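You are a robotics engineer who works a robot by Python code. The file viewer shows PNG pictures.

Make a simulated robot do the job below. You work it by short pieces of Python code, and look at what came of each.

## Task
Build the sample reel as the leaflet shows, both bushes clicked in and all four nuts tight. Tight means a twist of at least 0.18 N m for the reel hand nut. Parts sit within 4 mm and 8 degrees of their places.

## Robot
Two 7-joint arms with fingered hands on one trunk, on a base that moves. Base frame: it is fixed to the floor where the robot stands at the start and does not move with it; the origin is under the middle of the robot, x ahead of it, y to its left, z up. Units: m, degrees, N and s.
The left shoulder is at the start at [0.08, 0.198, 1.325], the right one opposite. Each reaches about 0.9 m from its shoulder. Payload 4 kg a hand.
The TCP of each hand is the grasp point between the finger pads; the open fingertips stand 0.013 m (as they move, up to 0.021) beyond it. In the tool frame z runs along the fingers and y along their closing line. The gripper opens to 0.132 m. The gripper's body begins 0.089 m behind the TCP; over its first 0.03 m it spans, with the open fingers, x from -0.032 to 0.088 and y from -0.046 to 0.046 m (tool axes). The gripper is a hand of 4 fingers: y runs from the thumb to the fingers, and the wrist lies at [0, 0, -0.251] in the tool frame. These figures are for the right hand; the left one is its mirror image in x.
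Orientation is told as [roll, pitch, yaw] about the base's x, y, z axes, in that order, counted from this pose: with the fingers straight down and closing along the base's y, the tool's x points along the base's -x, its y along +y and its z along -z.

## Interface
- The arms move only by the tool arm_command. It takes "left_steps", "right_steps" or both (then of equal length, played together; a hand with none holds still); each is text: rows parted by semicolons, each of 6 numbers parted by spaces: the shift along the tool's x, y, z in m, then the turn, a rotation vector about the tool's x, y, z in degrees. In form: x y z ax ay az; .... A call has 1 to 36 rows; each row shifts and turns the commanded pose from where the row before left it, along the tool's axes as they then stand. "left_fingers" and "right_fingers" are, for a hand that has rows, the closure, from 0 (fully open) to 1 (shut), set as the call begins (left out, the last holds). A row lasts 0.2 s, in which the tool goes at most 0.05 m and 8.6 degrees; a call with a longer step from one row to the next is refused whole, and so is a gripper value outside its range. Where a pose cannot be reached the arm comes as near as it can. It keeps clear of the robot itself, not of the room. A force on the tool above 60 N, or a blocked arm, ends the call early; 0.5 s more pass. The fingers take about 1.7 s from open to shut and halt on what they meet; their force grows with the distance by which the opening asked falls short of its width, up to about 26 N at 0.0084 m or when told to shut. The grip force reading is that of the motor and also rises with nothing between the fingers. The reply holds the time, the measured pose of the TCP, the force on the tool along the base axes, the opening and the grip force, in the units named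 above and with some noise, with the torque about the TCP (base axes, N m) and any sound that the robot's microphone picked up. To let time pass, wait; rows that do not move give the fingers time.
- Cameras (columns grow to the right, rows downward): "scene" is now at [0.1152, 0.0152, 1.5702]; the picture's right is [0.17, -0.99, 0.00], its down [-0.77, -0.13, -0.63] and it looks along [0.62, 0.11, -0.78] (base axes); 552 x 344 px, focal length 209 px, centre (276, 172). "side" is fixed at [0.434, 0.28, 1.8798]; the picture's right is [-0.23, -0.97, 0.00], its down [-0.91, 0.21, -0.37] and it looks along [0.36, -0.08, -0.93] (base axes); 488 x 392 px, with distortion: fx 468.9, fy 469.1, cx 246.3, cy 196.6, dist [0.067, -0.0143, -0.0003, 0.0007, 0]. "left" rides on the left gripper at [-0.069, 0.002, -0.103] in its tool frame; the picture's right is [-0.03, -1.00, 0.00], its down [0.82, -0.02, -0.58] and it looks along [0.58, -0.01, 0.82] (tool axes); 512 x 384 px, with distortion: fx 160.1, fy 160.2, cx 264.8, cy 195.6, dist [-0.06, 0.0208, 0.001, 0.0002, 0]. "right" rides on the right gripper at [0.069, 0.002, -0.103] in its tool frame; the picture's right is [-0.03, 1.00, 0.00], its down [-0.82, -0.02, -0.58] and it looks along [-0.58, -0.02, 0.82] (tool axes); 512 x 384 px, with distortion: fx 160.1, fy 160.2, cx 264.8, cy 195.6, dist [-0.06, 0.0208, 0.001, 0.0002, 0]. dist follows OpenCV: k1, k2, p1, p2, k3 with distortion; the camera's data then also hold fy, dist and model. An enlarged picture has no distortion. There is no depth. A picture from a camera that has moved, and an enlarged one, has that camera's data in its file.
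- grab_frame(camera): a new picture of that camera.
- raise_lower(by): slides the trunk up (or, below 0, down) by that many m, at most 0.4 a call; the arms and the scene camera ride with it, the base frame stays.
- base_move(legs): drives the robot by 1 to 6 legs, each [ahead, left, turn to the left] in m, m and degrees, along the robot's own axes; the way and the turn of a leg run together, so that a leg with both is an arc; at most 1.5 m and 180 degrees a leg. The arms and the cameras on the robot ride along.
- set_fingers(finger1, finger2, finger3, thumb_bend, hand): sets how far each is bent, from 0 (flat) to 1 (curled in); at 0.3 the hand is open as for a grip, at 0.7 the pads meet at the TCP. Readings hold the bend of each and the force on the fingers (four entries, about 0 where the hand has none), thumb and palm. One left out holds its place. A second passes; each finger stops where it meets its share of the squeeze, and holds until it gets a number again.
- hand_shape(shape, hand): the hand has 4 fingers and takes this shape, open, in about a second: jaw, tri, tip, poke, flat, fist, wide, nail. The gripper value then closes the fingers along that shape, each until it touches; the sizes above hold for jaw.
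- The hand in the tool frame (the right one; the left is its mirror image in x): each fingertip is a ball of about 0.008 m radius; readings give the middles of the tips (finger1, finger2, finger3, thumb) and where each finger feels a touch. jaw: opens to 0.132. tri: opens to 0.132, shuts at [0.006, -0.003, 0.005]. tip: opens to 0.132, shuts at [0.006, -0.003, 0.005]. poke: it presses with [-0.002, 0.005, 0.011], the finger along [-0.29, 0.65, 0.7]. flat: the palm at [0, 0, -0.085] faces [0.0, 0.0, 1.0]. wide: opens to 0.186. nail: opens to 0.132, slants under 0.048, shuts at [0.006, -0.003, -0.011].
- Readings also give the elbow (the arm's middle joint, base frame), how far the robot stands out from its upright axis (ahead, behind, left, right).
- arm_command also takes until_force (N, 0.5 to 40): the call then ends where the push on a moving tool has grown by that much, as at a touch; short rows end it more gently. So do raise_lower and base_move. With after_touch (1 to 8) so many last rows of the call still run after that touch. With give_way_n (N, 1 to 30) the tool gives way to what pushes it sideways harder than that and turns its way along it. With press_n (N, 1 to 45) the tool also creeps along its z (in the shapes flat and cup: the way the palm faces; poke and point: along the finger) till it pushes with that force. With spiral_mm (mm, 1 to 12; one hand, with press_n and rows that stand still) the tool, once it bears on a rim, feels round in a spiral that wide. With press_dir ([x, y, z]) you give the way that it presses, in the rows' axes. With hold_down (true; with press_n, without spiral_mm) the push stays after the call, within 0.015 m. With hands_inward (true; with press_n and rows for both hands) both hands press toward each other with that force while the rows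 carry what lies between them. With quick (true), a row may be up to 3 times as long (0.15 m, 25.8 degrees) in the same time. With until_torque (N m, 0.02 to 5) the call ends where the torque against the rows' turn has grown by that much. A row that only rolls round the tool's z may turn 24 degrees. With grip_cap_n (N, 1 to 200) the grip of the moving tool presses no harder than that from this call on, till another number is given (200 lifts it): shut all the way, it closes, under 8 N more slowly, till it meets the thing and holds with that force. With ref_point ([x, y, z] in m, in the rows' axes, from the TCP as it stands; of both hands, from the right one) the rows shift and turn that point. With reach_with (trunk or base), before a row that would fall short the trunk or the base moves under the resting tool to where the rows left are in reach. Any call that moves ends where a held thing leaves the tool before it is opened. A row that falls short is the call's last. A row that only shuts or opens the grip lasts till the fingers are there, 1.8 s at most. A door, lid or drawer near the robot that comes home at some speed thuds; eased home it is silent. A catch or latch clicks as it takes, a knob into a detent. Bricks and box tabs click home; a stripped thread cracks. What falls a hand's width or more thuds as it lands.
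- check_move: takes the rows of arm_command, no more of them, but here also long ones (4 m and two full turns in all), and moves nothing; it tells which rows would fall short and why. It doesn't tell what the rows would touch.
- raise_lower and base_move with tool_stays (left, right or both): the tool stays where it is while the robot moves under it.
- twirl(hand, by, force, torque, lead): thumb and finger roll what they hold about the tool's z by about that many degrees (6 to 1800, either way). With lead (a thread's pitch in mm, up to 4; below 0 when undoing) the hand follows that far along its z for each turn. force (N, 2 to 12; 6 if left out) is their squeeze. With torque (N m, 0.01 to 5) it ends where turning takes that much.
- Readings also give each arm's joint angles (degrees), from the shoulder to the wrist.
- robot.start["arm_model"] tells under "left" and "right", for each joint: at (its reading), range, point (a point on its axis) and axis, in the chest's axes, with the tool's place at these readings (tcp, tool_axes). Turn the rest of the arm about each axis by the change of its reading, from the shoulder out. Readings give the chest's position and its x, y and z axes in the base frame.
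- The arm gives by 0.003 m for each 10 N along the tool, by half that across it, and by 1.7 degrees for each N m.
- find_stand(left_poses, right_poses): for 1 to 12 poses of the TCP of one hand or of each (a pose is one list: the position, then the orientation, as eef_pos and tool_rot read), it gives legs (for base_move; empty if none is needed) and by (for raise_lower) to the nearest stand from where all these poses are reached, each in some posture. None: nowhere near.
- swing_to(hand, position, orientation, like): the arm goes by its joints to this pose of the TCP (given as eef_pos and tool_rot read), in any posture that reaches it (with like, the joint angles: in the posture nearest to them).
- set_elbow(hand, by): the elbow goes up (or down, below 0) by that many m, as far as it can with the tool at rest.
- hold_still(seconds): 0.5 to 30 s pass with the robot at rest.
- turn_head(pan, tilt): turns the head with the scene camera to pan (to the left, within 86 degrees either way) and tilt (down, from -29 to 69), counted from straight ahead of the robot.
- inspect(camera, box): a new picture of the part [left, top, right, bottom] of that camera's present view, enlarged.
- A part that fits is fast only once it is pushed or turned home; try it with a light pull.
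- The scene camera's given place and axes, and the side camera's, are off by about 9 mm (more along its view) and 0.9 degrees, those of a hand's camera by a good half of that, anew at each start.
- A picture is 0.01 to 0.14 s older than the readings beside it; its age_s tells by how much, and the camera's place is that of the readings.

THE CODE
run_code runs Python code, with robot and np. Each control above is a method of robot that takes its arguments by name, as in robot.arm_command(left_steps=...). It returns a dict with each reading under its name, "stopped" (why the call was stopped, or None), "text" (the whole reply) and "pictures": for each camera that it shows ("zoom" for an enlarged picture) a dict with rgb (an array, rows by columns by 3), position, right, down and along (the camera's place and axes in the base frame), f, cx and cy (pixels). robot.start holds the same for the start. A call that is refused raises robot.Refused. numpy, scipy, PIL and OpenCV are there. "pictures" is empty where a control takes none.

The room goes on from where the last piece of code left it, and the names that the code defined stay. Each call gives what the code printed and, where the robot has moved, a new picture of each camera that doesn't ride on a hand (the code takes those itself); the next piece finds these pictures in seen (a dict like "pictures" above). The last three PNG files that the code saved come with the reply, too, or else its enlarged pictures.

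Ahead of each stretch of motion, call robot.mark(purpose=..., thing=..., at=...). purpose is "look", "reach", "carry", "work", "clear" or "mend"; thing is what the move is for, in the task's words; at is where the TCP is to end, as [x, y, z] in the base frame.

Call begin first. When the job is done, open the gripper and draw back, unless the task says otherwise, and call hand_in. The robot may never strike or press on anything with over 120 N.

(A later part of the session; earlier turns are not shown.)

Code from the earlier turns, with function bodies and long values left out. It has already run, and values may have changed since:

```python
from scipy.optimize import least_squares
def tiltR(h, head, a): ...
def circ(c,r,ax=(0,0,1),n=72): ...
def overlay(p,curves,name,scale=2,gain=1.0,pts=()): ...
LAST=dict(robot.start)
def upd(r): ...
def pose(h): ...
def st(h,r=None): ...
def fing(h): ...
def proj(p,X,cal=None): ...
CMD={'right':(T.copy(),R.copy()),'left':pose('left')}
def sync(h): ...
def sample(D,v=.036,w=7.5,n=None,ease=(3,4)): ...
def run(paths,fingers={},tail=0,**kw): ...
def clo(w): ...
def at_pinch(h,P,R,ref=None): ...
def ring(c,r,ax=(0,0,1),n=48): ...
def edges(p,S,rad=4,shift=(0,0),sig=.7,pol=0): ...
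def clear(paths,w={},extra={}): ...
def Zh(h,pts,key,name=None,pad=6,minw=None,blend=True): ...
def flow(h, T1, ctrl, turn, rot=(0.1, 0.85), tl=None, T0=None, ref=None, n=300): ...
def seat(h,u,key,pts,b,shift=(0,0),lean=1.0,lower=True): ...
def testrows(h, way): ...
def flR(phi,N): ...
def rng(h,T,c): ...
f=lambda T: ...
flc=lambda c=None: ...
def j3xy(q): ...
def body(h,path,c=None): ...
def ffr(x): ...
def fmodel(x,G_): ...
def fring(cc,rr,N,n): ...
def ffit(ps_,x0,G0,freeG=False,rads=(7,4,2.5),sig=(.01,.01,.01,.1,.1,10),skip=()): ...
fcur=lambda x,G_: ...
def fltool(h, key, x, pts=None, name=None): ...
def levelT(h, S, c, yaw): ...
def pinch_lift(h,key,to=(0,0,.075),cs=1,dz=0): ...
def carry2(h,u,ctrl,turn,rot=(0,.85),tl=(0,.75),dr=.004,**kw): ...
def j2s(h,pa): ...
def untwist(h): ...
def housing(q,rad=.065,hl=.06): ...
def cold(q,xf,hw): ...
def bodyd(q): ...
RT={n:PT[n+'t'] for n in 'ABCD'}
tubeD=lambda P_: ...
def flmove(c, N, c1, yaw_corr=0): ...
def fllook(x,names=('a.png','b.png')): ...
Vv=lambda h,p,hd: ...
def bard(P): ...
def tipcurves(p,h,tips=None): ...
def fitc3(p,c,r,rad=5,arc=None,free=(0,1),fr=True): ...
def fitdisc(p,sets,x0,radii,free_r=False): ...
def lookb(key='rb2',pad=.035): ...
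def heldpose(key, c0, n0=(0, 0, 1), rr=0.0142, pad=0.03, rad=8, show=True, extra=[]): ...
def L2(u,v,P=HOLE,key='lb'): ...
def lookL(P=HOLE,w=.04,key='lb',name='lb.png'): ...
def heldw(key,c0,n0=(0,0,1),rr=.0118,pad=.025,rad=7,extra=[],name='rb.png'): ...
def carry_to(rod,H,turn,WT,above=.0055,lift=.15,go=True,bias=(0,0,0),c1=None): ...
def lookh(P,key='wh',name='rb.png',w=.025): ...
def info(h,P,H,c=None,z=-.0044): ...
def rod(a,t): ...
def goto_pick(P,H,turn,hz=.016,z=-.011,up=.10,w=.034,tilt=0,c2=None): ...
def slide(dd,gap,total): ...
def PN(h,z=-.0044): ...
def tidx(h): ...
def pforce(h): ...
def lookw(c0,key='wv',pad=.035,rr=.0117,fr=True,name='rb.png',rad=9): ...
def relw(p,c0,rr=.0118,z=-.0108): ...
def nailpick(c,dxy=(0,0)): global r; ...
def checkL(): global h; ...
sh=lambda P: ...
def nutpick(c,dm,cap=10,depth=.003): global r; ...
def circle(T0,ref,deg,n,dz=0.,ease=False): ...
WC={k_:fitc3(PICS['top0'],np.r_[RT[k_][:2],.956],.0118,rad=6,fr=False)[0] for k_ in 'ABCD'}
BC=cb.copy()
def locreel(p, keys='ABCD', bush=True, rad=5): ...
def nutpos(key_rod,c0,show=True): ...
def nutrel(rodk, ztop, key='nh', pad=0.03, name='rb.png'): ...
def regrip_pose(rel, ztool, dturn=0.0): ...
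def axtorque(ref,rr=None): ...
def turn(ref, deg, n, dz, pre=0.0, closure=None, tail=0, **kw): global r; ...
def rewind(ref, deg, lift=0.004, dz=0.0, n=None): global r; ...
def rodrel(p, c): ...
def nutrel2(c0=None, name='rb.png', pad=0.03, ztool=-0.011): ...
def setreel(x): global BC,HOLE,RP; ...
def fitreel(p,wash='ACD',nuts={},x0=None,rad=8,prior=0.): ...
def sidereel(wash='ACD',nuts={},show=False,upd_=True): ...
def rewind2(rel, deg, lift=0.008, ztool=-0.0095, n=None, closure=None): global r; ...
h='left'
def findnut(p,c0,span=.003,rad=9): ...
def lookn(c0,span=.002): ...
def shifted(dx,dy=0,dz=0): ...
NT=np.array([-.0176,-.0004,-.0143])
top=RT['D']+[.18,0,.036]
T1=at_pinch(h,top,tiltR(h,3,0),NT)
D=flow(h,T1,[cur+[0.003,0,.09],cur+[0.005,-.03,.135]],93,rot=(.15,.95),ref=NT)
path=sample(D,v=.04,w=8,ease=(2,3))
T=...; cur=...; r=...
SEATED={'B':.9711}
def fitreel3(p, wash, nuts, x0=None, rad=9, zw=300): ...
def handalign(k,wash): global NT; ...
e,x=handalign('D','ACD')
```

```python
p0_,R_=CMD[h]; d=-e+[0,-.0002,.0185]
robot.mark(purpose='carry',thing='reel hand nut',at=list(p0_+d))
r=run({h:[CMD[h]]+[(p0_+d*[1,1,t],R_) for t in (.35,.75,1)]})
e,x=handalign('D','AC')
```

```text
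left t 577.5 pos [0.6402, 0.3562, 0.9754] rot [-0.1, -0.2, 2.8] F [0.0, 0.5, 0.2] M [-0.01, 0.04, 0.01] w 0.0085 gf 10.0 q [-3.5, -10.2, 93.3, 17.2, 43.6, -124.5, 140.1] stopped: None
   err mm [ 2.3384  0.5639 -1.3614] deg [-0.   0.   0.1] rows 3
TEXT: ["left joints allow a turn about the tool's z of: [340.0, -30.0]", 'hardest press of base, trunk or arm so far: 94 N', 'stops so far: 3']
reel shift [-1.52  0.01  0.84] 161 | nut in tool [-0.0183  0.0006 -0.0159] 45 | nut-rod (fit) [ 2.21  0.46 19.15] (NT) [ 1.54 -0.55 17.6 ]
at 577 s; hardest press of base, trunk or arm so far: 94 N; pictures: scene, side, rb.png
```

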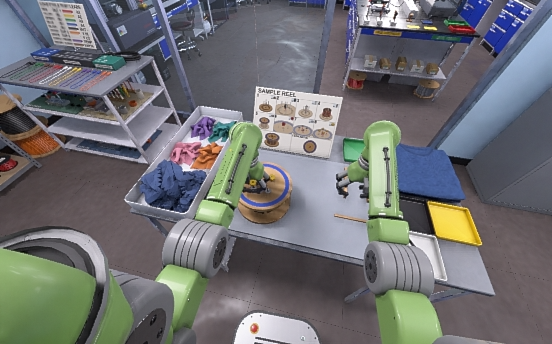

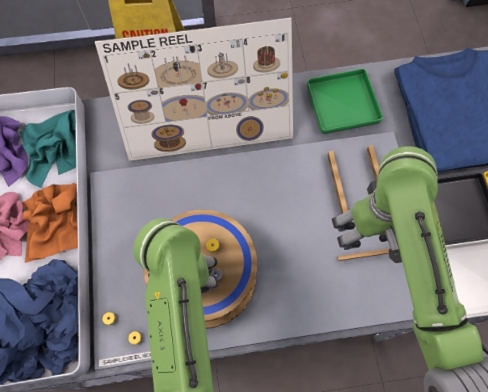

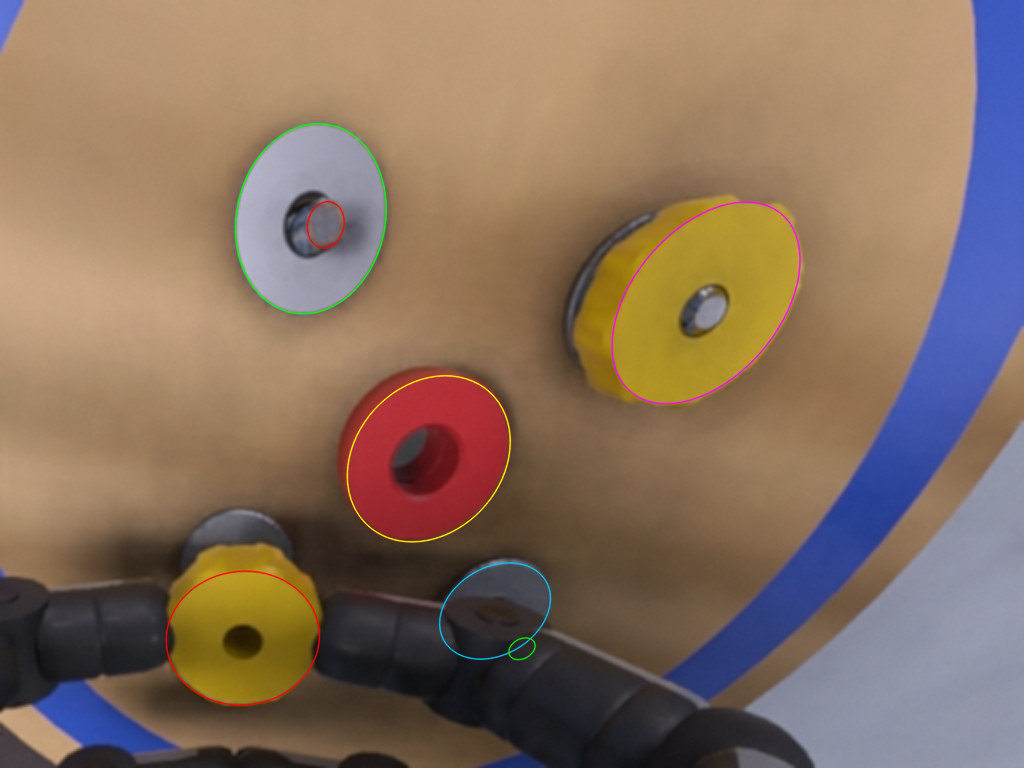

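```python
NT=np.array([-.0176,0.,-.0143])
p0_,R_=CMD[h]; d=np.array([-.0016,0.0001,0])
r=run({h:[CMD[h],(p0_+d,R_)]})
e,x=handalign('D','AC')
```

```text
left t 578.2 pos [0.6393, 0.356, 0.9766] rot [-0.1, -0.2, 2.8] F [0.5, 0.2, -0.9] M [0.01, -0.03, -0.02] w 0.0085 gf 9.8 q [-3.4, -10.8, 93.7, 17.4, 43.6, -124.5, 140.0] stopped: None
   err mm [ 3.0384  0.2639 -0.1614] deg [-0.   0.   0.1] rows 1
TEXT: ["left joints allow a turn about the tool's z of: [340.0, -30.0]", 'hardest press of base, trunk or arm so far: 94 N', 'stops so far: 3']
reel shift [-1.5  -0.41  1.5 ] 159 | nut in tool [-0.0183  0.0006 -0.0157] 42 | nut-rod (fit) [ 0.79  0.96 18.95] (NT) [ 0.16  0.32 17.51]
at 578 s; hardest press of base, trunk or arm so far: 94 N; pictures: scene, side, rb.png
```

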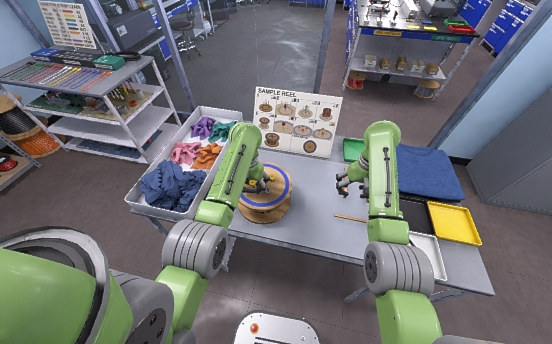

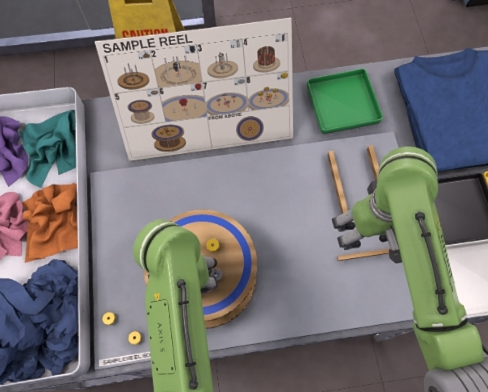

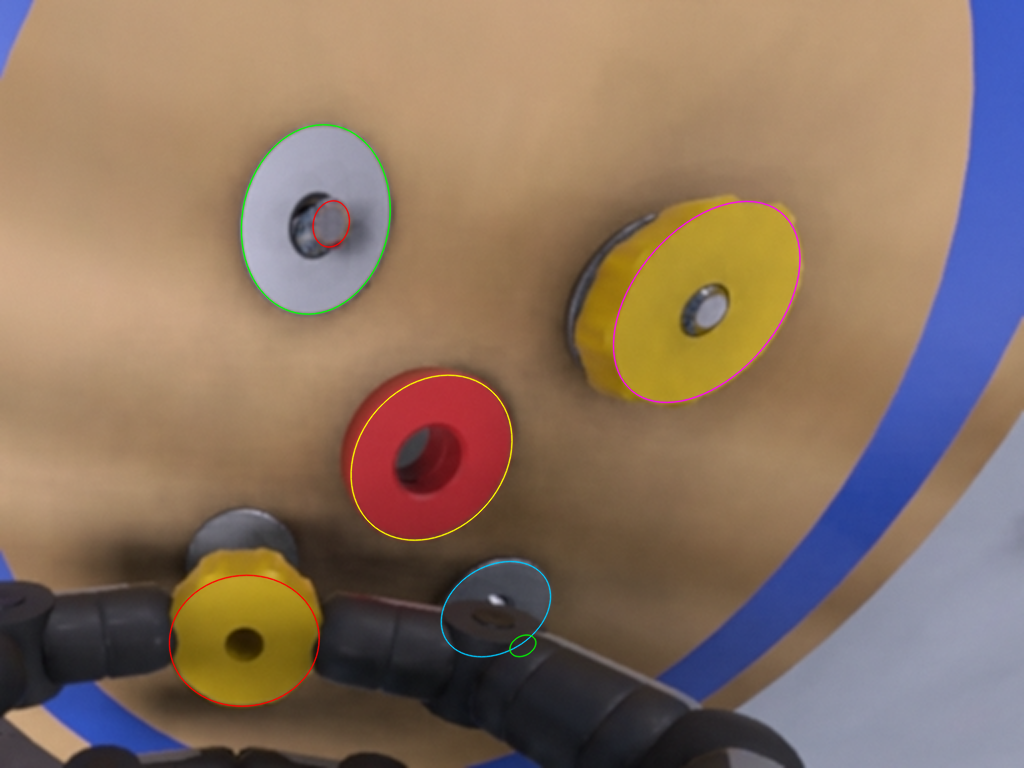

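```python
p0_,R_=CMD[h]; z0=pose(h)[0][2]
robot.mark(purpose='carry',thing='reel hand nut',at=list(pose(h)[0]+[0,0,-.0155]))
r=run({h:[CMD[h]]+[(p0_+[-.0006*min(1,i/3),-.0003*min(1,i/3),-.0017*i],R_) for i in range(1,11)]},until_force=3); fing(h)
print('went down',z0-pose(h)[0][2])
e,x=handalign('D','AC')
```

```text
left t 580.9 pos [0.6383, 0.355, 0.9595] rot [-0.1, -0.2, 2.8] F [0.0, -0.8, -1.4] M [0.0, 0.02, 0.03] w 0.0084 gf 10.6 q [-3.5, -10.9, 91.4, 18.7, 42.6, -122.8, 139.1] stopped: stopped in row 10 (left hand): the force on the tool changed by as much as was asked; the commanded pose now lies on the row's line, as far along as the tool got
   err mm [ 2.6384 -0.4361 -0.2614] deg [-0.   0.   0.1] rows 10
TEXT: ["left joints allow a turn about the tool's z of: [340.0, -30.0]", 'hardest press of base, trunk or arm so far: 94 N', 'stops so far: 3', "stopped in row 10 (left hand): the force on the tool changed by as much as was asked; the commanded pose now lies on the row's line, as far along as the tool got"]
left tips [[-0.0177, 0.0184, -0.0106], [0.0176, 0.0064, -0.0105], [0.0182, -0.0063, -0.0104], [-0.0183, -0.0171, -0.0109]] ff [9.6, 0.0, 0.0, 0.0, 9.4, 0.1] bend [0.7, 0.75, 0.75, 0.54] [('left_touch', [[-0.0193, 0.0125, -0.0112], None, None, [-0.0184, -0.012, -0.0108]])]
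went down 0.017100000000000004
reel shift [-0.94 -1.05  0.38] 169 | nut in tool [-0.0182  0.     -0.0153] 46 | nut-rod (fit) [0.43 0.13 2.94] (NT) [-0.19  0.09  1.95]
at 581 s; hardest press of base, trunk or arm so far: 94 N; pictures: scene, side, rb.png
```

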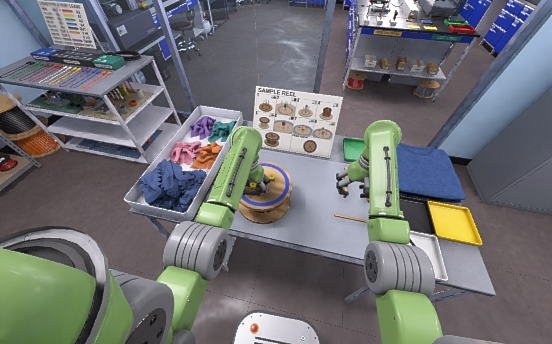

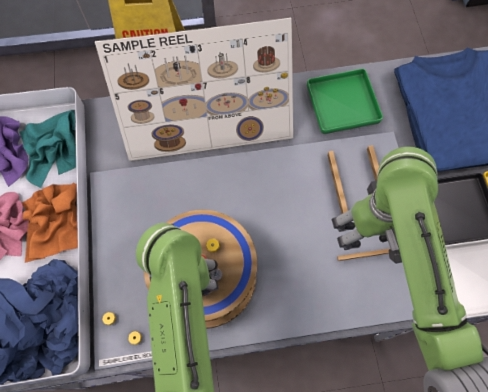

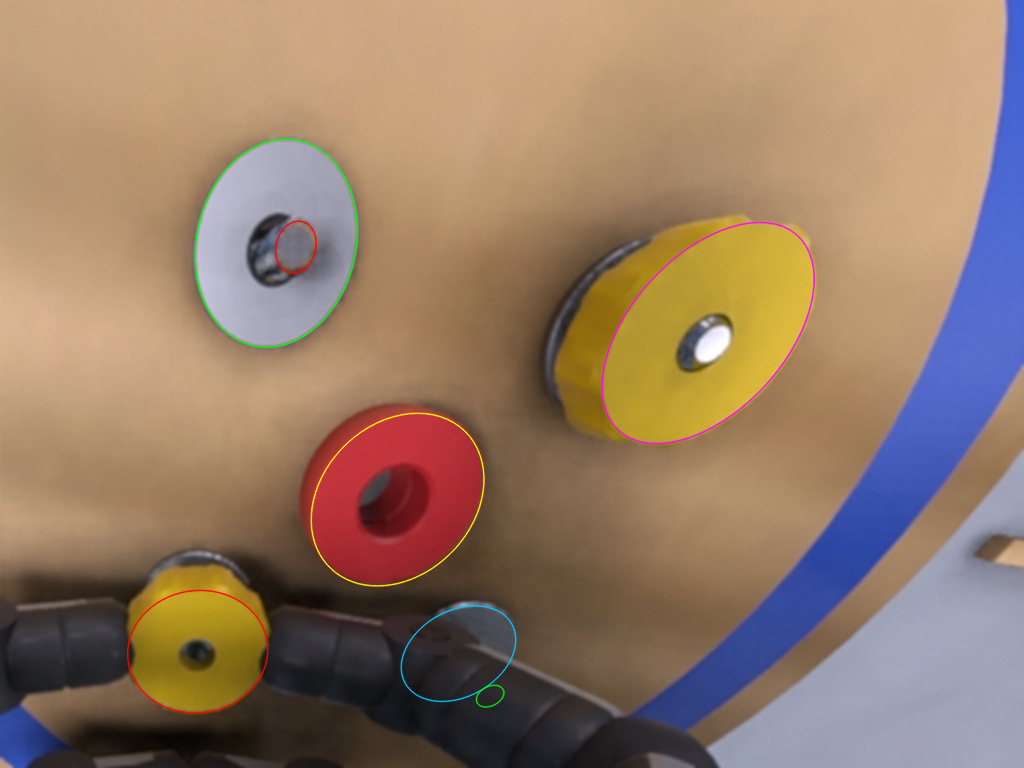

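```python
ref=np.array([-.0179,0.,0])
robot.mark(purpose='work',thing='reel hand nut',at=list(circle(CMD[h],ref,-160,1)[-1][0]))
r=turn(ref,160,20,.00045,pre=.0004,until_torque=.16); fing(h)
def lookn2(k,ztop,name='rb.png'):
    T=pose(h); c0=T[0]+T[1]@PN(h,0.); c0[2]=ztop
    p=Zh(h,np.array([c0+[a_*.03,b_*.03,dz] for a_ in(1,-1) for b_ in (1,-1) for dz in (0,-.01)]),'wv'); return findnut(p,c0,.002)
a,b,c=lookn2('D',.9739)
x=sidereel('AC',SEATED,show=True,upd_=False)
```

```text
left t 585.4 pos [0.6732, 0.3652, 0.9594] rot [0.3, 0.1, -157.3] F [3.7, 3.0, -1.1] M [-0.04, 0.05, -0.02] w 0.0087 gf 9.9 q [-2.2, 2.9, 65.2, 39.2, 51.5, -136.4, -13.5] stopped: None
   turned 160.1 axis at [0.6567 0.3583 0.9594] axis torque 0.004 ff [9.7, 0.1, 0.1, 0.1, 10.6, 0.0] ["left joints allow a turn about the tool's z of: [180.0, -200.0]"]
left tips [[-0.0177, 0.0184, -0.0106], [0.0176, 0.0064, -0.0105], [0.0182, -0.0063, -0.0104], [-0.0192, -0.0165, -0.0112]] ff [9.7, 0.1, 0.1, 0.1, 10.6, 0.0] bend [0.7, 0.75, 0.75, 0.54] [('left_touch', [[-0.019, 0.0134, -0.011], None, None, [-0.0188, -0.0125, -0.011]])]
nut in tool [-0.0171 -0.0004 -0.0142] 36 by size [-0.0176 -0.0002 -0.0151] 47 world [0.6571 0.358  0.9739] [0.6567 0.3577 0.9748]
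reel shift mm [-0.31 -2.64] turn deg -1.7 inl 115 / 288
at 585 s; hardest press of base, trunk or arm so far: 94 N; pictures: scene, side, rb.png, sb.png
```

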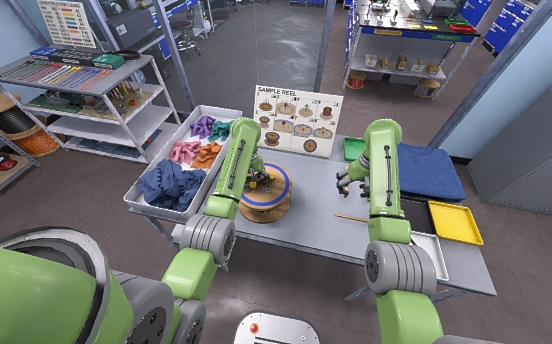

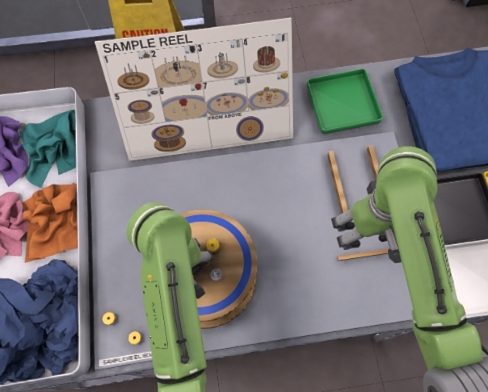

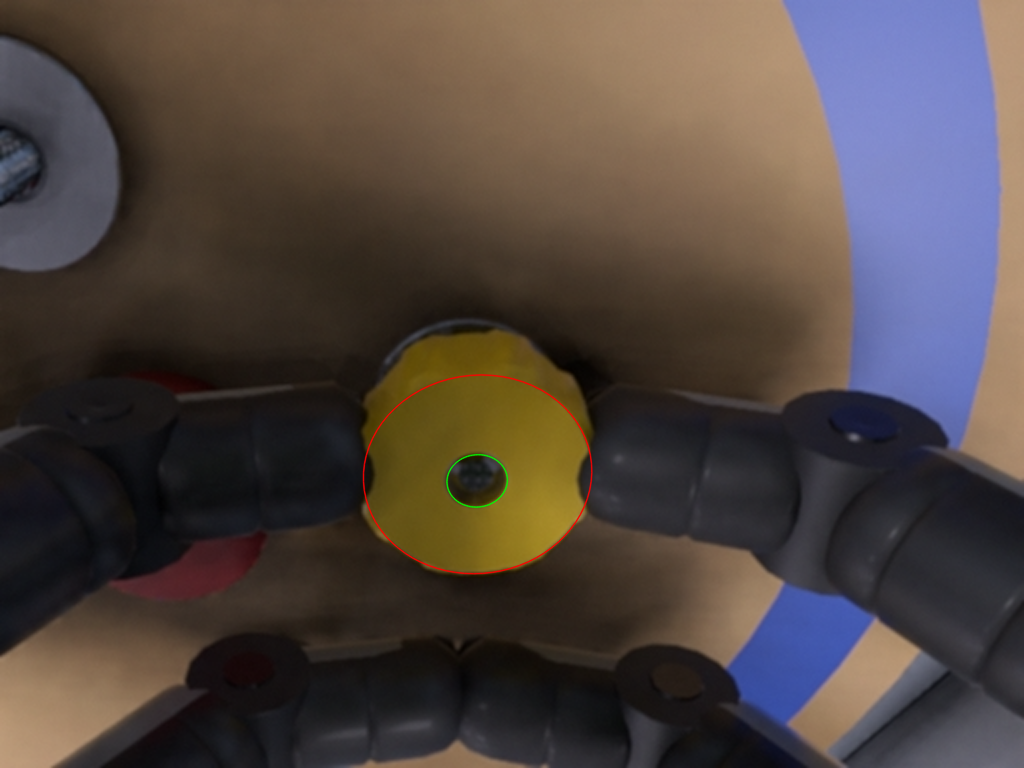

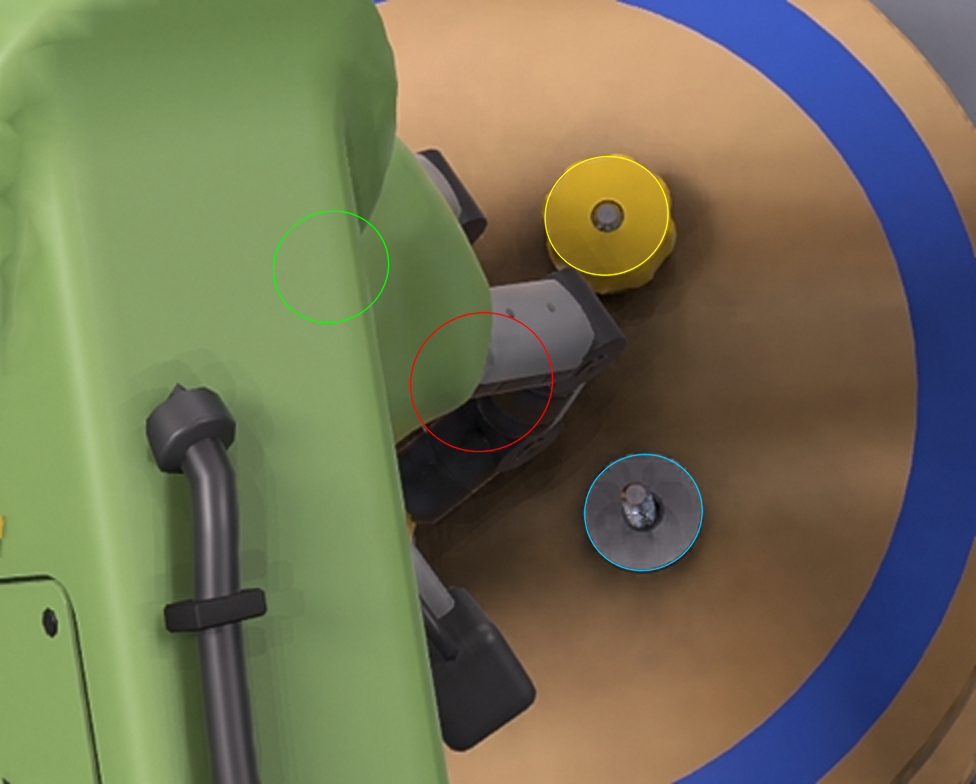

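```python
def openback(deg,dz,lift=.008,w=.035,shift=(0,0),ref=None):
    # open, wind back by deg about the pinch axis (raised on the way), end dz higher than now
    global r
    T0=CMD[h]; ref=PN(h,0.) if ref is None else ref; P0=T0[0]+T0[1]@ref; lift=max(lift,dz)
    n=int(np.ceil(abs(deg)/24.+1.2)); ww=np.ones(n); ww[0]=.2; ww[1]=.8; ww[-1]=.5; ww/=ww.sum(); ang=np.r_[0,np.cumsum(ww)]*deg
    z=np.r_[0,lift*.7,[lift]*(n-3),lift*.6+dz*.4,dz]; path=[T0,T0]
    for i in range(n+1):
        R_=rod([0,0,1],np.radians(ang[i]))@T0[1]; P=P0+np.r_[np.array(shift)*min(1,i/3),z[i]]; path.append((P-R_@ref,R_))
    r=run({h:path},{h:clo(w)},quick=True)
robot.mark(purpose='work',thing='reel hand nut',at=list(circle(CMD[h],ref,165,1)[-1][0]+[0,0,.004]))
openback(165,.004)
a,b,c=lookn2('D',.9739); fing(h)
```

```text
left t 589.7 pos [0.6387, 0.3532, 0.9632] rot [0.3, 0.3, 8.1] F [-0.7, -0.5, 0.7] M [0.01, 0.02, -0.05] w 0.0356 gf 0.0 q [-3.9, -9.5, 84.7, 28.2, 47.1, -130.4, 149.6] stopped: None
   err mm [ 0.444  -0.1914  0.4395] deg [0.1161 0.1639 0.2994] rows 11
TEXT: ["left joints allow a turn about the tool's z of: [340.0, -20.0]", 'hardest press of base, trunk or arm so far: 94 N', 'stops so far: 3']
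nut in tool [-0.0186  0.0002 -0.0109] 40 by size [-0.0179  0.0003 -0.0099] 51 world [0.6572 0.356  0.9739] [0.6565 0.356  0.9728]
left tips [[-0.0173, 0.0247, -0.0105], [0.0179, 0.025, -0.0106], [0.0189, -0.0262, -0.0108], [-0.0181, -0.0263, -0.0117]] ff [0.0, 0.0, 0.0, 0.0, 0.1, 0.0] bend [0.64, 0.64, 0.64, 0.49] [('left_touch', [[-0.019, 0.0134, -0.011], None, None, [-0.0188, -0.0125, -0.011]])]
at 590 s; hardest press of base, trunk or arm so far: 94 N; pictures: scene, side, rb.png
```

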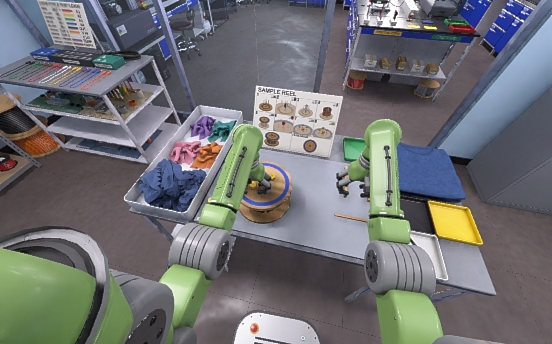

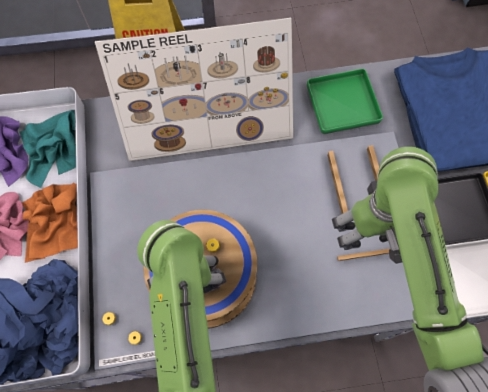

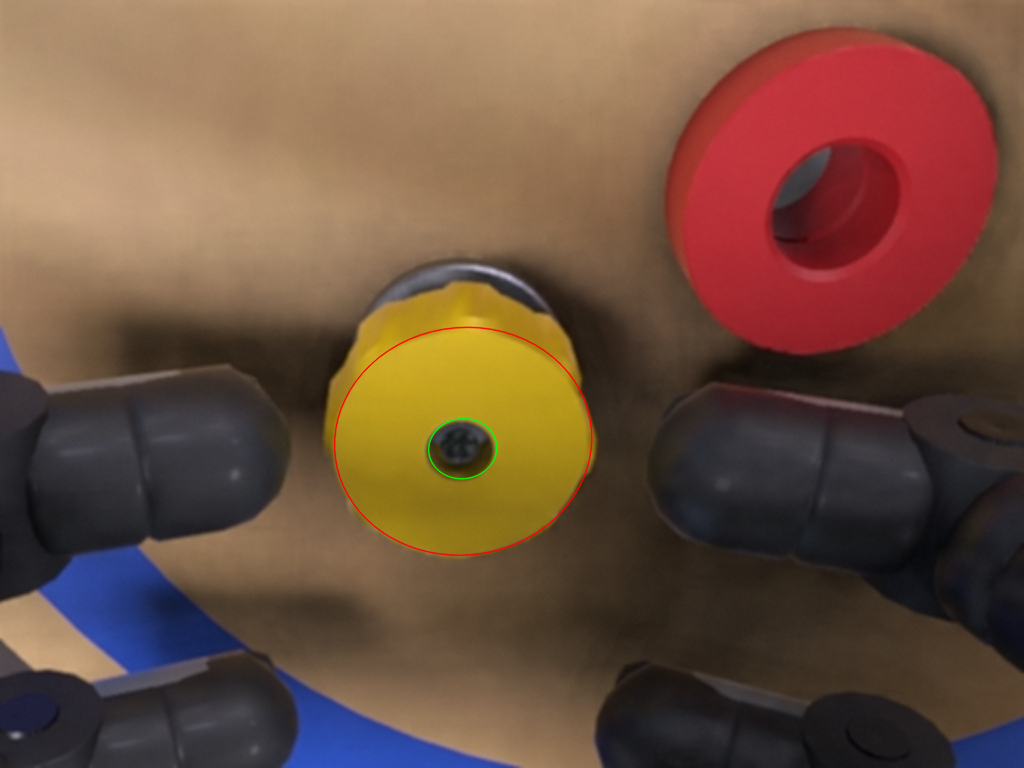

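```python
def stroke(deg,n,dz,shift=(0,0),ref=None,ut=.16,tail=0,quick=True):
    global r
    T0=CMD[h]; ref=PN(h,0.) if ref is None else ref; P0=T0[0]+T0[1]@ref; ww=np.ones(n)
    if n>5: ww[0]=.6; ww[-1]=.6
    t=np.r_[0,np.cumsum(ww)]/ww.sum(); path=[]
    for u in t:
        R_=rod([0,0,1],np.radians(-deg*u))@T0[1]; P=P0+np.r_[np.array(shift)*min(1,u*deg/100),-dz*u]; path.append((P-R_@ref,R_))
    h0=LAST[h+'_tool_rot'][2]; kw=dict(quick=True) if quick else {}
    r=run({h:path},tail=tail,until_torque=ut,**kw)
    print('   turned',round((h0-LAST[h+'_tool_rot'][2])%360,1),'axis at',pose(h)[0]+pose(h)[1]@ref,'axis torque',round(axtorque(ref),3)); fing(h)
def shut(cap=10,T1=None):
    global r
    r=run({h:[CMD[h],CMD[h] if T1 is None else T1]},{h:1.0},tail=0 if T1 is None else 10,grip_cap_n=cap); fing(h)
shut(11)
if min(pforce(h))>4:
    robot.mark(purpose='work',thing='reel hand nut',at=list(circle(CMD[h],PN(h,0.),-325,1)[-1][0]))
    stroke(325,30,.0009,shift=(.0012,.0008))
    a,b,c=lookn2('D',.9730)
    x=sidereel('AC',SEATED,show=True,upd_=False)
```

```text
left t 591.0 pos [0.6386, 0.3535, 0.9633] rot [0.3, 0.3, 8.0] F [0.3, 0.7, 1.2] M [0.0, -0.01, 0.02] w 0.0178 gf 0.1 q [-3.8, -9.5, 84.7, 28.2, 47.1, -130.4, 149.3] stopped: None
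   err mm [0.344  0.1086 0.5395] deg [0.1162 0.1638 0.1994] rows 1
TEXT: ["left joints allow a turn about the tool's z of: [340.0, -20.0]", 'hardest press of base, trunk or arm so far: 94 N', 'stops so far: 3']
left tips [[-0.0186, 0.0209, -0.0105], [0.0177, 0.0101, -0.0102], [0.0181, -0.0103, -0.0114], [-0.0183, -0.0221, -0.0115]] ff [0.3, 0.0, 0.0, 0.0, 0.0, 0.0] bend [0.67, 0.74, 0.74, 0.5] [('left_touch', [[-0.0188, 0.0132, -0.0114], None, None, None])]
at 591 s; hardest press of base, trunk or arm so far: 94 N; pictures: scene, side
```

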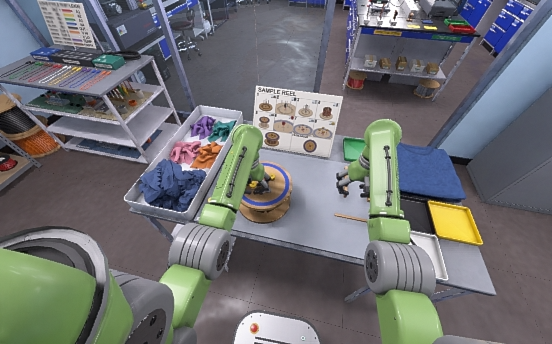

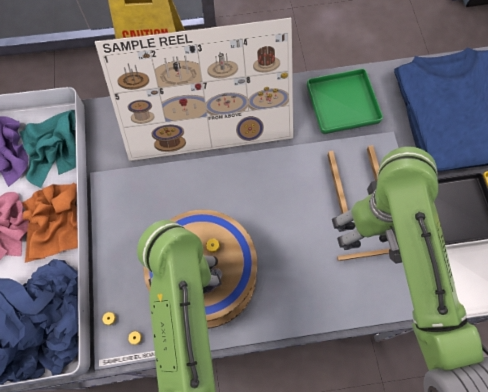

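```python
def shut(cap=10,T1=None,tail=11):
    global r
    r=run({h:[CMD[h],CMD[h] if T1 is None else T1]},{h:1.0},tail=tail,grip_cap_n=cap); fing(h)
r=run({h:[CMD[h]]*3}); fing(h)
if min(pforce(h))>4:
    robot.mark(purpose='work',thing='reel hand nut',at=list(circle(CMD[h],PN(h,0.),-325,1)[-1][0]))
    stroke(325,30,.0009,shift=(.0012,.0008))
    a,b,c=lookn2('D',.9730)
    x=sidereel('AC',SEATED,show=True,upd_=False)
```

```text
left t 592.1 pos [0.6384, 0.353, 0.9636] rot [0.3, 0.3, 8.0] F [-1.1, -1.6, 0.1] M [0.0, -0.01, 0.04] w 0.0098 gf 11.1 q [-3.8, -9.5, 84.8, 28.2, 47.1, -130.4, 149.3] stopped: None
   err mm [ 0.144  -0.3914  0.8395] deg [0.1162 0.1638 0.1994] rows 2
TEXT: ["left joints allow a turn about the tool's z of: [340.0, -20.0]", 'hardest press of base, trunk or arm so far: 94 N', 'stops so far: 3']
left tips [[-0.018, 0.0202, -0.0108], [0.0184, 0.0068, -0.0113], [0.0183, -0.0063, -0.0115], [-0.018, -0.0181, -0.0101]] ff [10.3, 0.1, 0.0, 0.0, 10.8, 0.0] bend [0.69, 0.76, 0.75, 0.54] [('left_touch', [[-0.0198, 0.0149, -0.0101], None, None, [-0.0177, -0.0124, -0.0094]])]
left t 598.6 pos [0.645, 0.3451, 0.9652] rot [0.2, 0.0, 42.5] F [1.4, -1.3, 1.0] M [0.02, -0.02, 0.02] w 0.009 gf 10.8 q [-4.9, 6.2, 42.9, 69.3, 75.3, -165.2, -146.9] stopped: None
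   err mm [0.9177 0.6956 3.3395] deg [ 0.1318 -0.0876 -0.3001] rows 30
TEXT: ["left joints allow a turn about the tool's z of: [20.0, -350.0]", 'hardest press of base, trunk or arm so far: 94 N', 'stops so far: 3']
   turned 325.5 axis at [0.6583 0.3573 0.9652] axis torque 0.054
left tips [[-0.0182, 0.0192, -0.0113], [0.0184, 0.0068, -0.0113], [0.0183, -0.0063, -0.0115], [-0.0185, -0.0164, -0.0112]] ff [8.5, 0.1, 0.0, 0.0, 9.5, 0.0] bend [0.69, 0.76, 0.76, 0.54] [('left_touch', [[-0.0156, 0.0133, -0.0058], None, None, [-0.02, -0.0116, -0.0055]])]
nut in tool [-0.0176  0.0002 -0.0086] 49 by size [-0.0174  0.0002 -0.0083] 51 world [0.6573 0.3569 0.973 ] [0.6572 0.3567 0.9726]
reel shift mm [-0.46 -2.7 ] turn deg -1.76 inl 90 / 288
at 599 s; hardest press of base, trunk or arm so far: 94 N; pictures: scene, side, rb.png, sb.png
```

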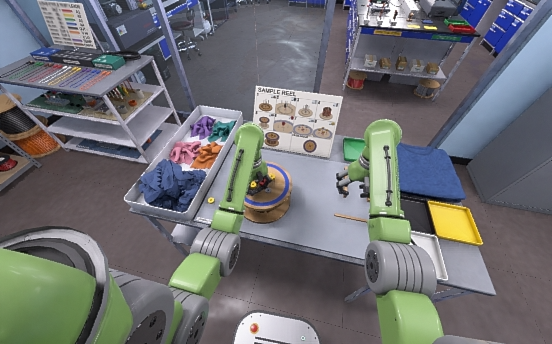

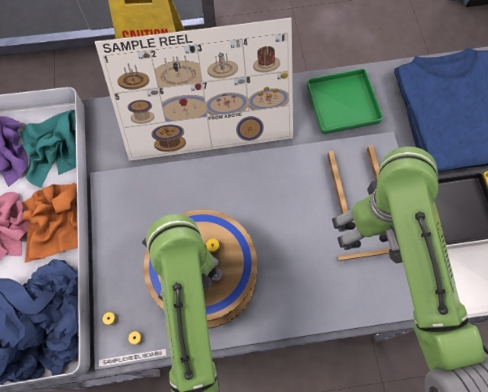

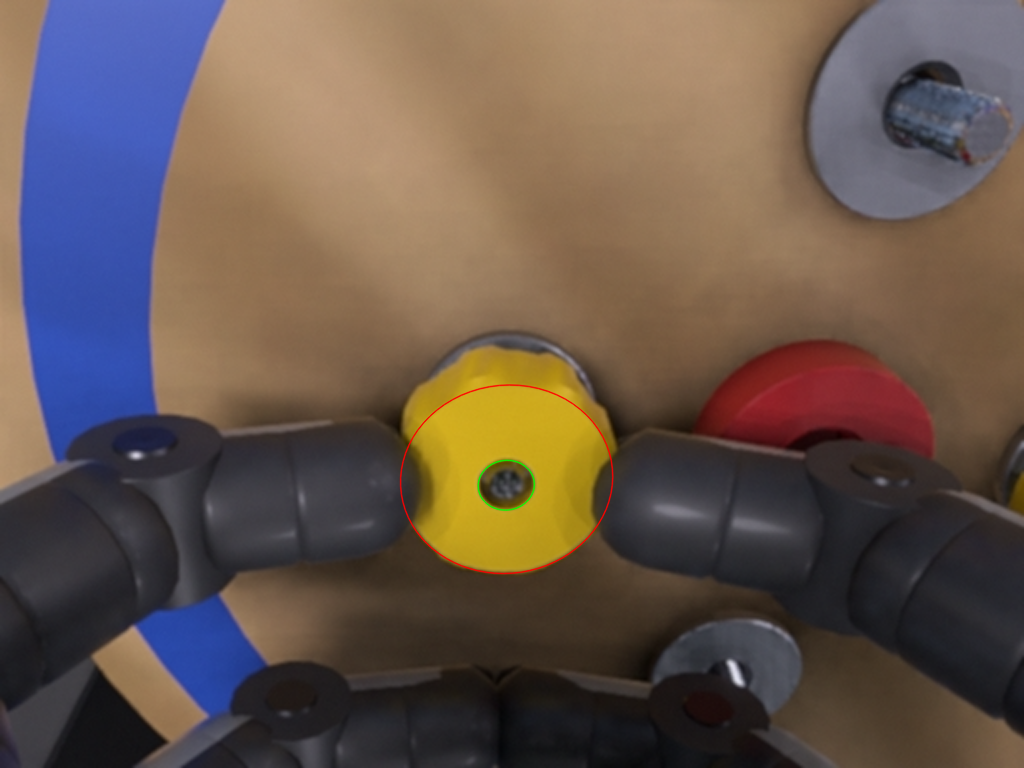

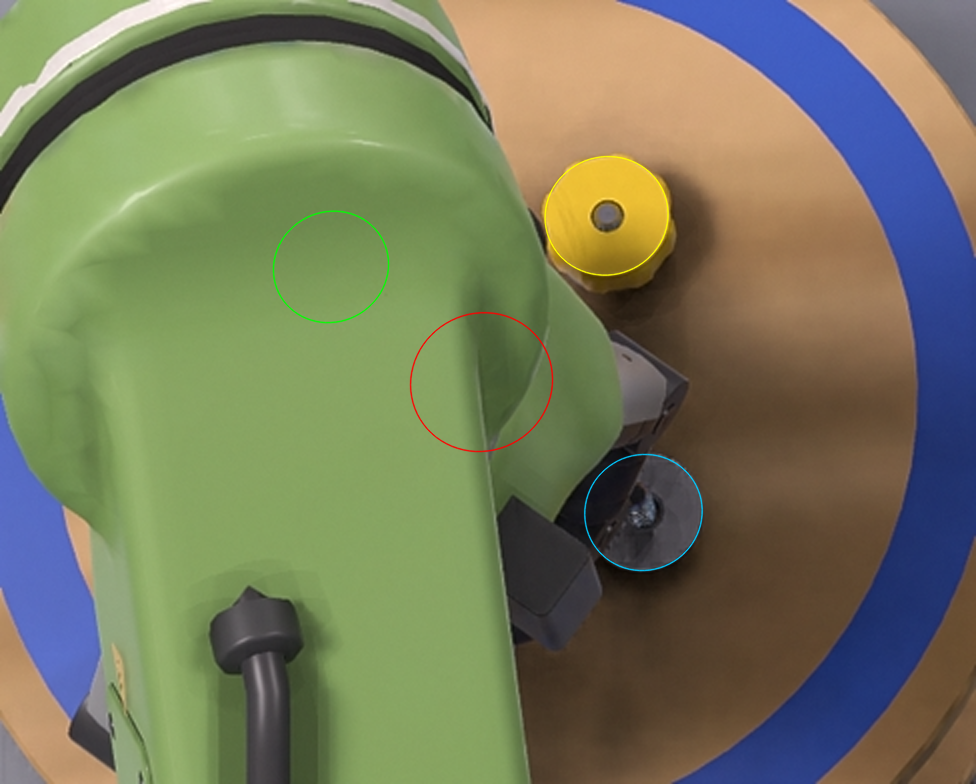

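```python
robot.mark(purpose='work',thing='reel hand nut',at=list(circle(CMD[h],PN(h,0.),325,1)[-1][0]))
openback(325,0.,shift=(-.0010,-.0005),lift=.007)
a,b,c=lookn2('D',.9729)
rel=(a+b)/2; off=np.linalg.norm(rel[:2]-PN(h)[:2]); print('off',off)
```

```text
left t 603.6 pos [0.6399, 0.3546, 0.9642] rot [0.3, 0.3, 7.8] F [0.3, -0.5, 0.1] M [-0.04, 0.02, -0.02] w 0.0349 gf 0.1 q [-3.9, -9.3, 85.9, 26.6, 46.7, -129.9, 148.8] stopped: None
   err mm [1.444  0.9086 2.3395] deg [ 0.1165  0.1636 -0.0006] rows 17
TEXT: ["left joints allow a turn about the tool's z of: [340.0, -30.0]", 'hardest press of base, trunk or arm so far: 94 N', 'stops so far: 3']
nut in tool [-0.0179  0.0005 -0.0097] 43 by size [-0.0172  0.0005 -0.009 ] 54 world [0.6567 0.357  0.9729] [0.656  0.3569 0.9722]
off 0.0007042278152034451
at 604 s; hardest press of base, trunk or arm so far: 94 N; pictures: scene, side, rb.png
```

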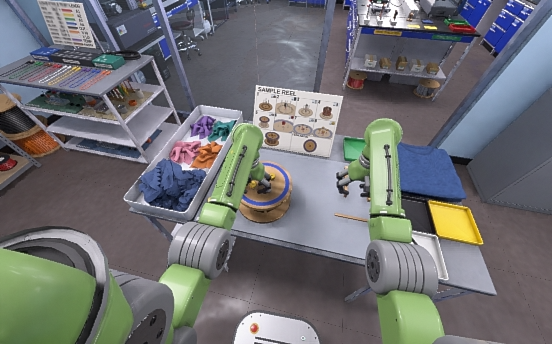

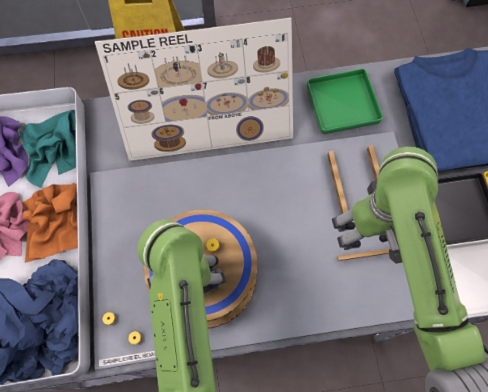

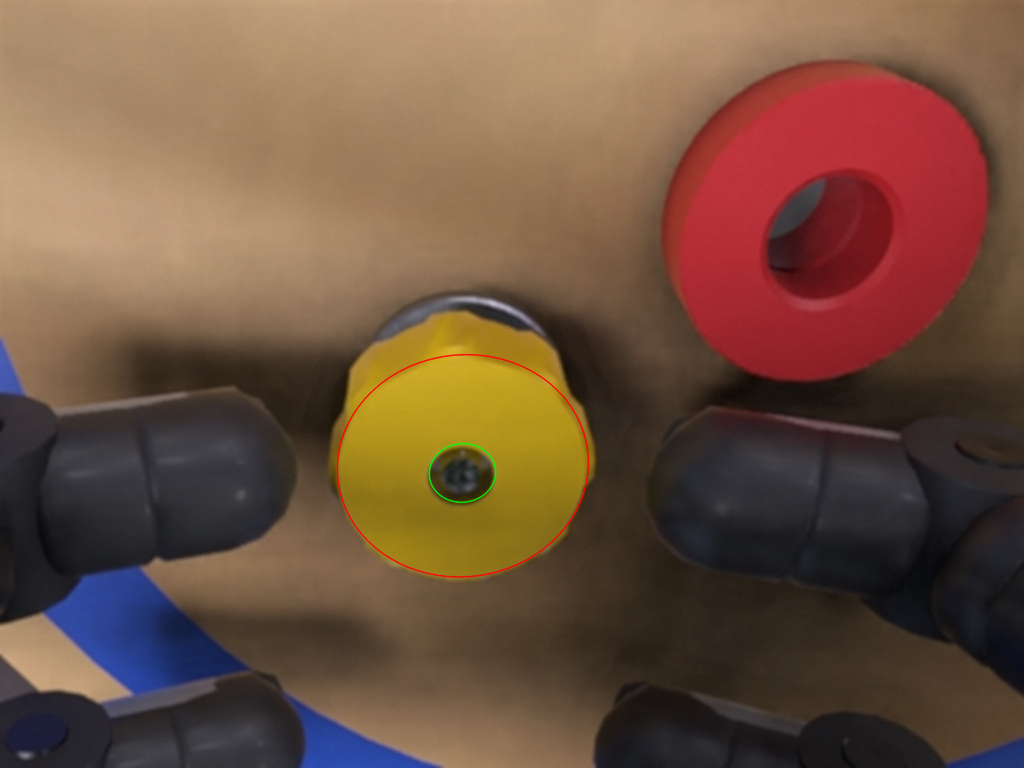

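```python
p0_,R_=CMD[h]
robot.mark(purpose='work',thing='reel hand nut',at=list(circle(CMD[h],PN(h,0.),-325,1)[-1][0]))
shut(11,(p0_+[0,.0003,-.001],R_),tail=9)
if min(pforce(h))>3:
    stroke(325,30,.0009,shift=(.0008,.0005))
    a,b,c=lookn2('D',.9720)
    x=sidereel('AC',SEATED,show=False,upd_=False)
```

```text
left t 605.7 pos [0.6385, 0.3548, 0.9638] rot [0.3, 0.3, 7.6] F [-0.1, -1.4, -0.5] M [-0.01, -0.03, -0.04] w 0.0099 gf 11.1 q [-3.9, -9.6, 86.0, 26.7, 46.7, -129.8, 148.4] stopped: None
   err mm [0.044  0.8086 2.9395] deg [ 0.1168  0.1634 -0.2006] rows 10
TEXT: ["left joints allow a turn about the tool's z of: [340.0, -30.0]", 'hardest press of base, trunk or arm so far: 94 N', 'stops so far: 3']
left tips [[-0.0175, 0.0199, -0.0114], [0.018, 0.0059, -0.0121], [0.0173, -0.0057, -0.0126], [-0.0176, -0.0169, -0.0099]] ff [9.0, 0.0, 0.0, 0.0, 10.7, 0.0] bend [0.68, 0.76, 0.76, 0.55] [('left_touch', [[-0.0168, 0.0151, -0.0105], None, None, [-0.0193, -0.0119, -0.0092]])]
left t 612.1 pos [0.6445, 0.3442, 0.9645] rot [0.3, -0.1, 42.4] F [0.7, -1.6, 0.2] M [0.01, 0.03, -0.01] w 0.0089 gf 10.9 q [-5.0, 5.2, 44.3, 67.5, 70.4, -160.1, -151.8] stopped: None
   err mm [ 0.6177 -0.5044  4.5395] deg [ 0.2731 -0.0936 -0.4001] rows 30
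TEXT: ["left joints allow a turn about the tool's z of: [20.0, -350.0]", 'hardest press of base, trunk or arm so far: 94 N', 'stops so far: 3']
   turned 325.2 axis at [0.6578 0.3563 0.9645] axis torque 0.02
left tips [[-0.0178, 0.0196, -0.0099], [0.018, 0.0059, -0.0121], [0.0173, -0.0057, -0.0126], [-0.0176, -0.0169, -0.0099]] ff [9.2, 0.1, 0.1, 0.0, 10.9, 0.0] bend [0.69, 0.76, 0.76, 0.55] [('left_touch', [[-0.0172, 0.0146, -0.0081], None, None, [-0.0186, -0.0106, -0.0083]])]
nut in tool [-0.0177  0.0006 -0.0094] 52 by size [-0.0177  0.0006 -0.0094] 52 world [0.6571 0.3568 0.972 ] [0.6571 0.3568 0.972 ]
reel shift mm [-0.4  -2.69] turn deg -1.84 inl 88 / 288
at 612 s; hardest press of base, trunk or arm so far: 94 N; pictures: scene, side, rb.png
```

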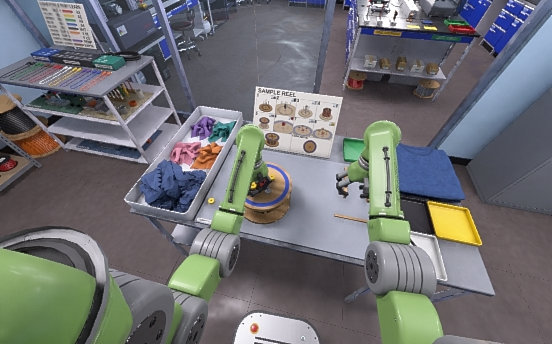

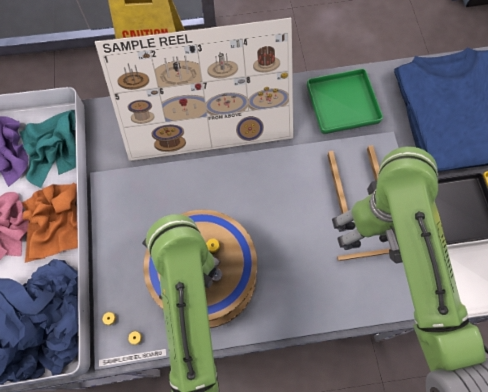

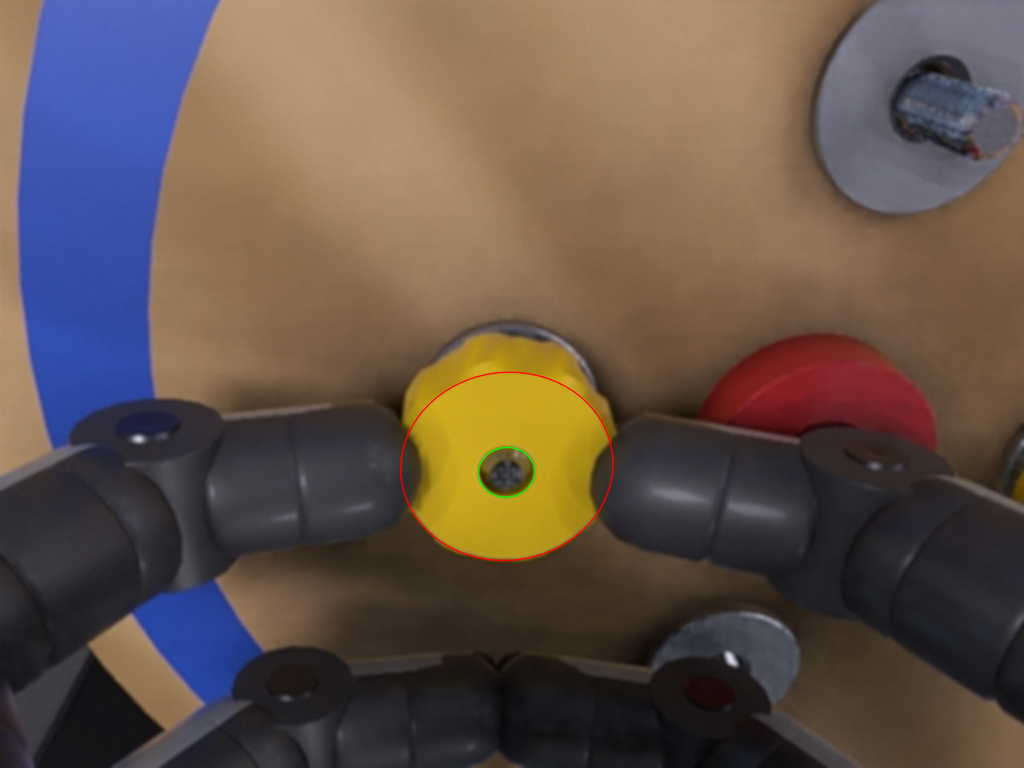

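```python
robot.mark(purpose='work',thing='reel hand nut',at=list(circle(CMD[h],PN(h,0.),335,1)[-1][0]))
openback(335,0.,shift=(-.0008,-.0003),lift=.007)
a,b,c=lookn2('D',.9720,name='rb0.png')
rel=(a+b)/2; off=np.linalg.norm(rel[:2]-PN(h)[:2]); print('off',off,'z',pose(h)[0][2])
```

```text
left t 617.3 pos [0.6414, 0.3509, 0.9623] rot [0.0, 0.5, 18.0] F [-0.4, -1.1, 0.3] M [0.02, 0.03, 0.03] w 0.0347 gf 0.1 q [-4.1, -8.8, 94.8, 11.1, 41.2, -120.4, 153.4] stopped: None
   err mm [ 2.2489 -0.2318  2.3395] deg [-0.2609  0.2796  0.2009] rows 18
TEXT: ["left joints allow a turn about the tool's z of: [350.0, -20.0]", 'hardest press of base, trunk or arm so far: 94 N', 'stops so far: 3']
nut in tool [-0.0175  0.0008 -0.0101] 40 by size [-0.0173  0.0008 -0.0098] 45 world [0.6571 0.3572 0.972 ] [0.6569 0.3572 0.9717]
off 0.0010422849386288837 z 0.9623
at 617 s; hardest press of base, trunk or arm so far: 94 N; pictures: scene, side, rb.png
```

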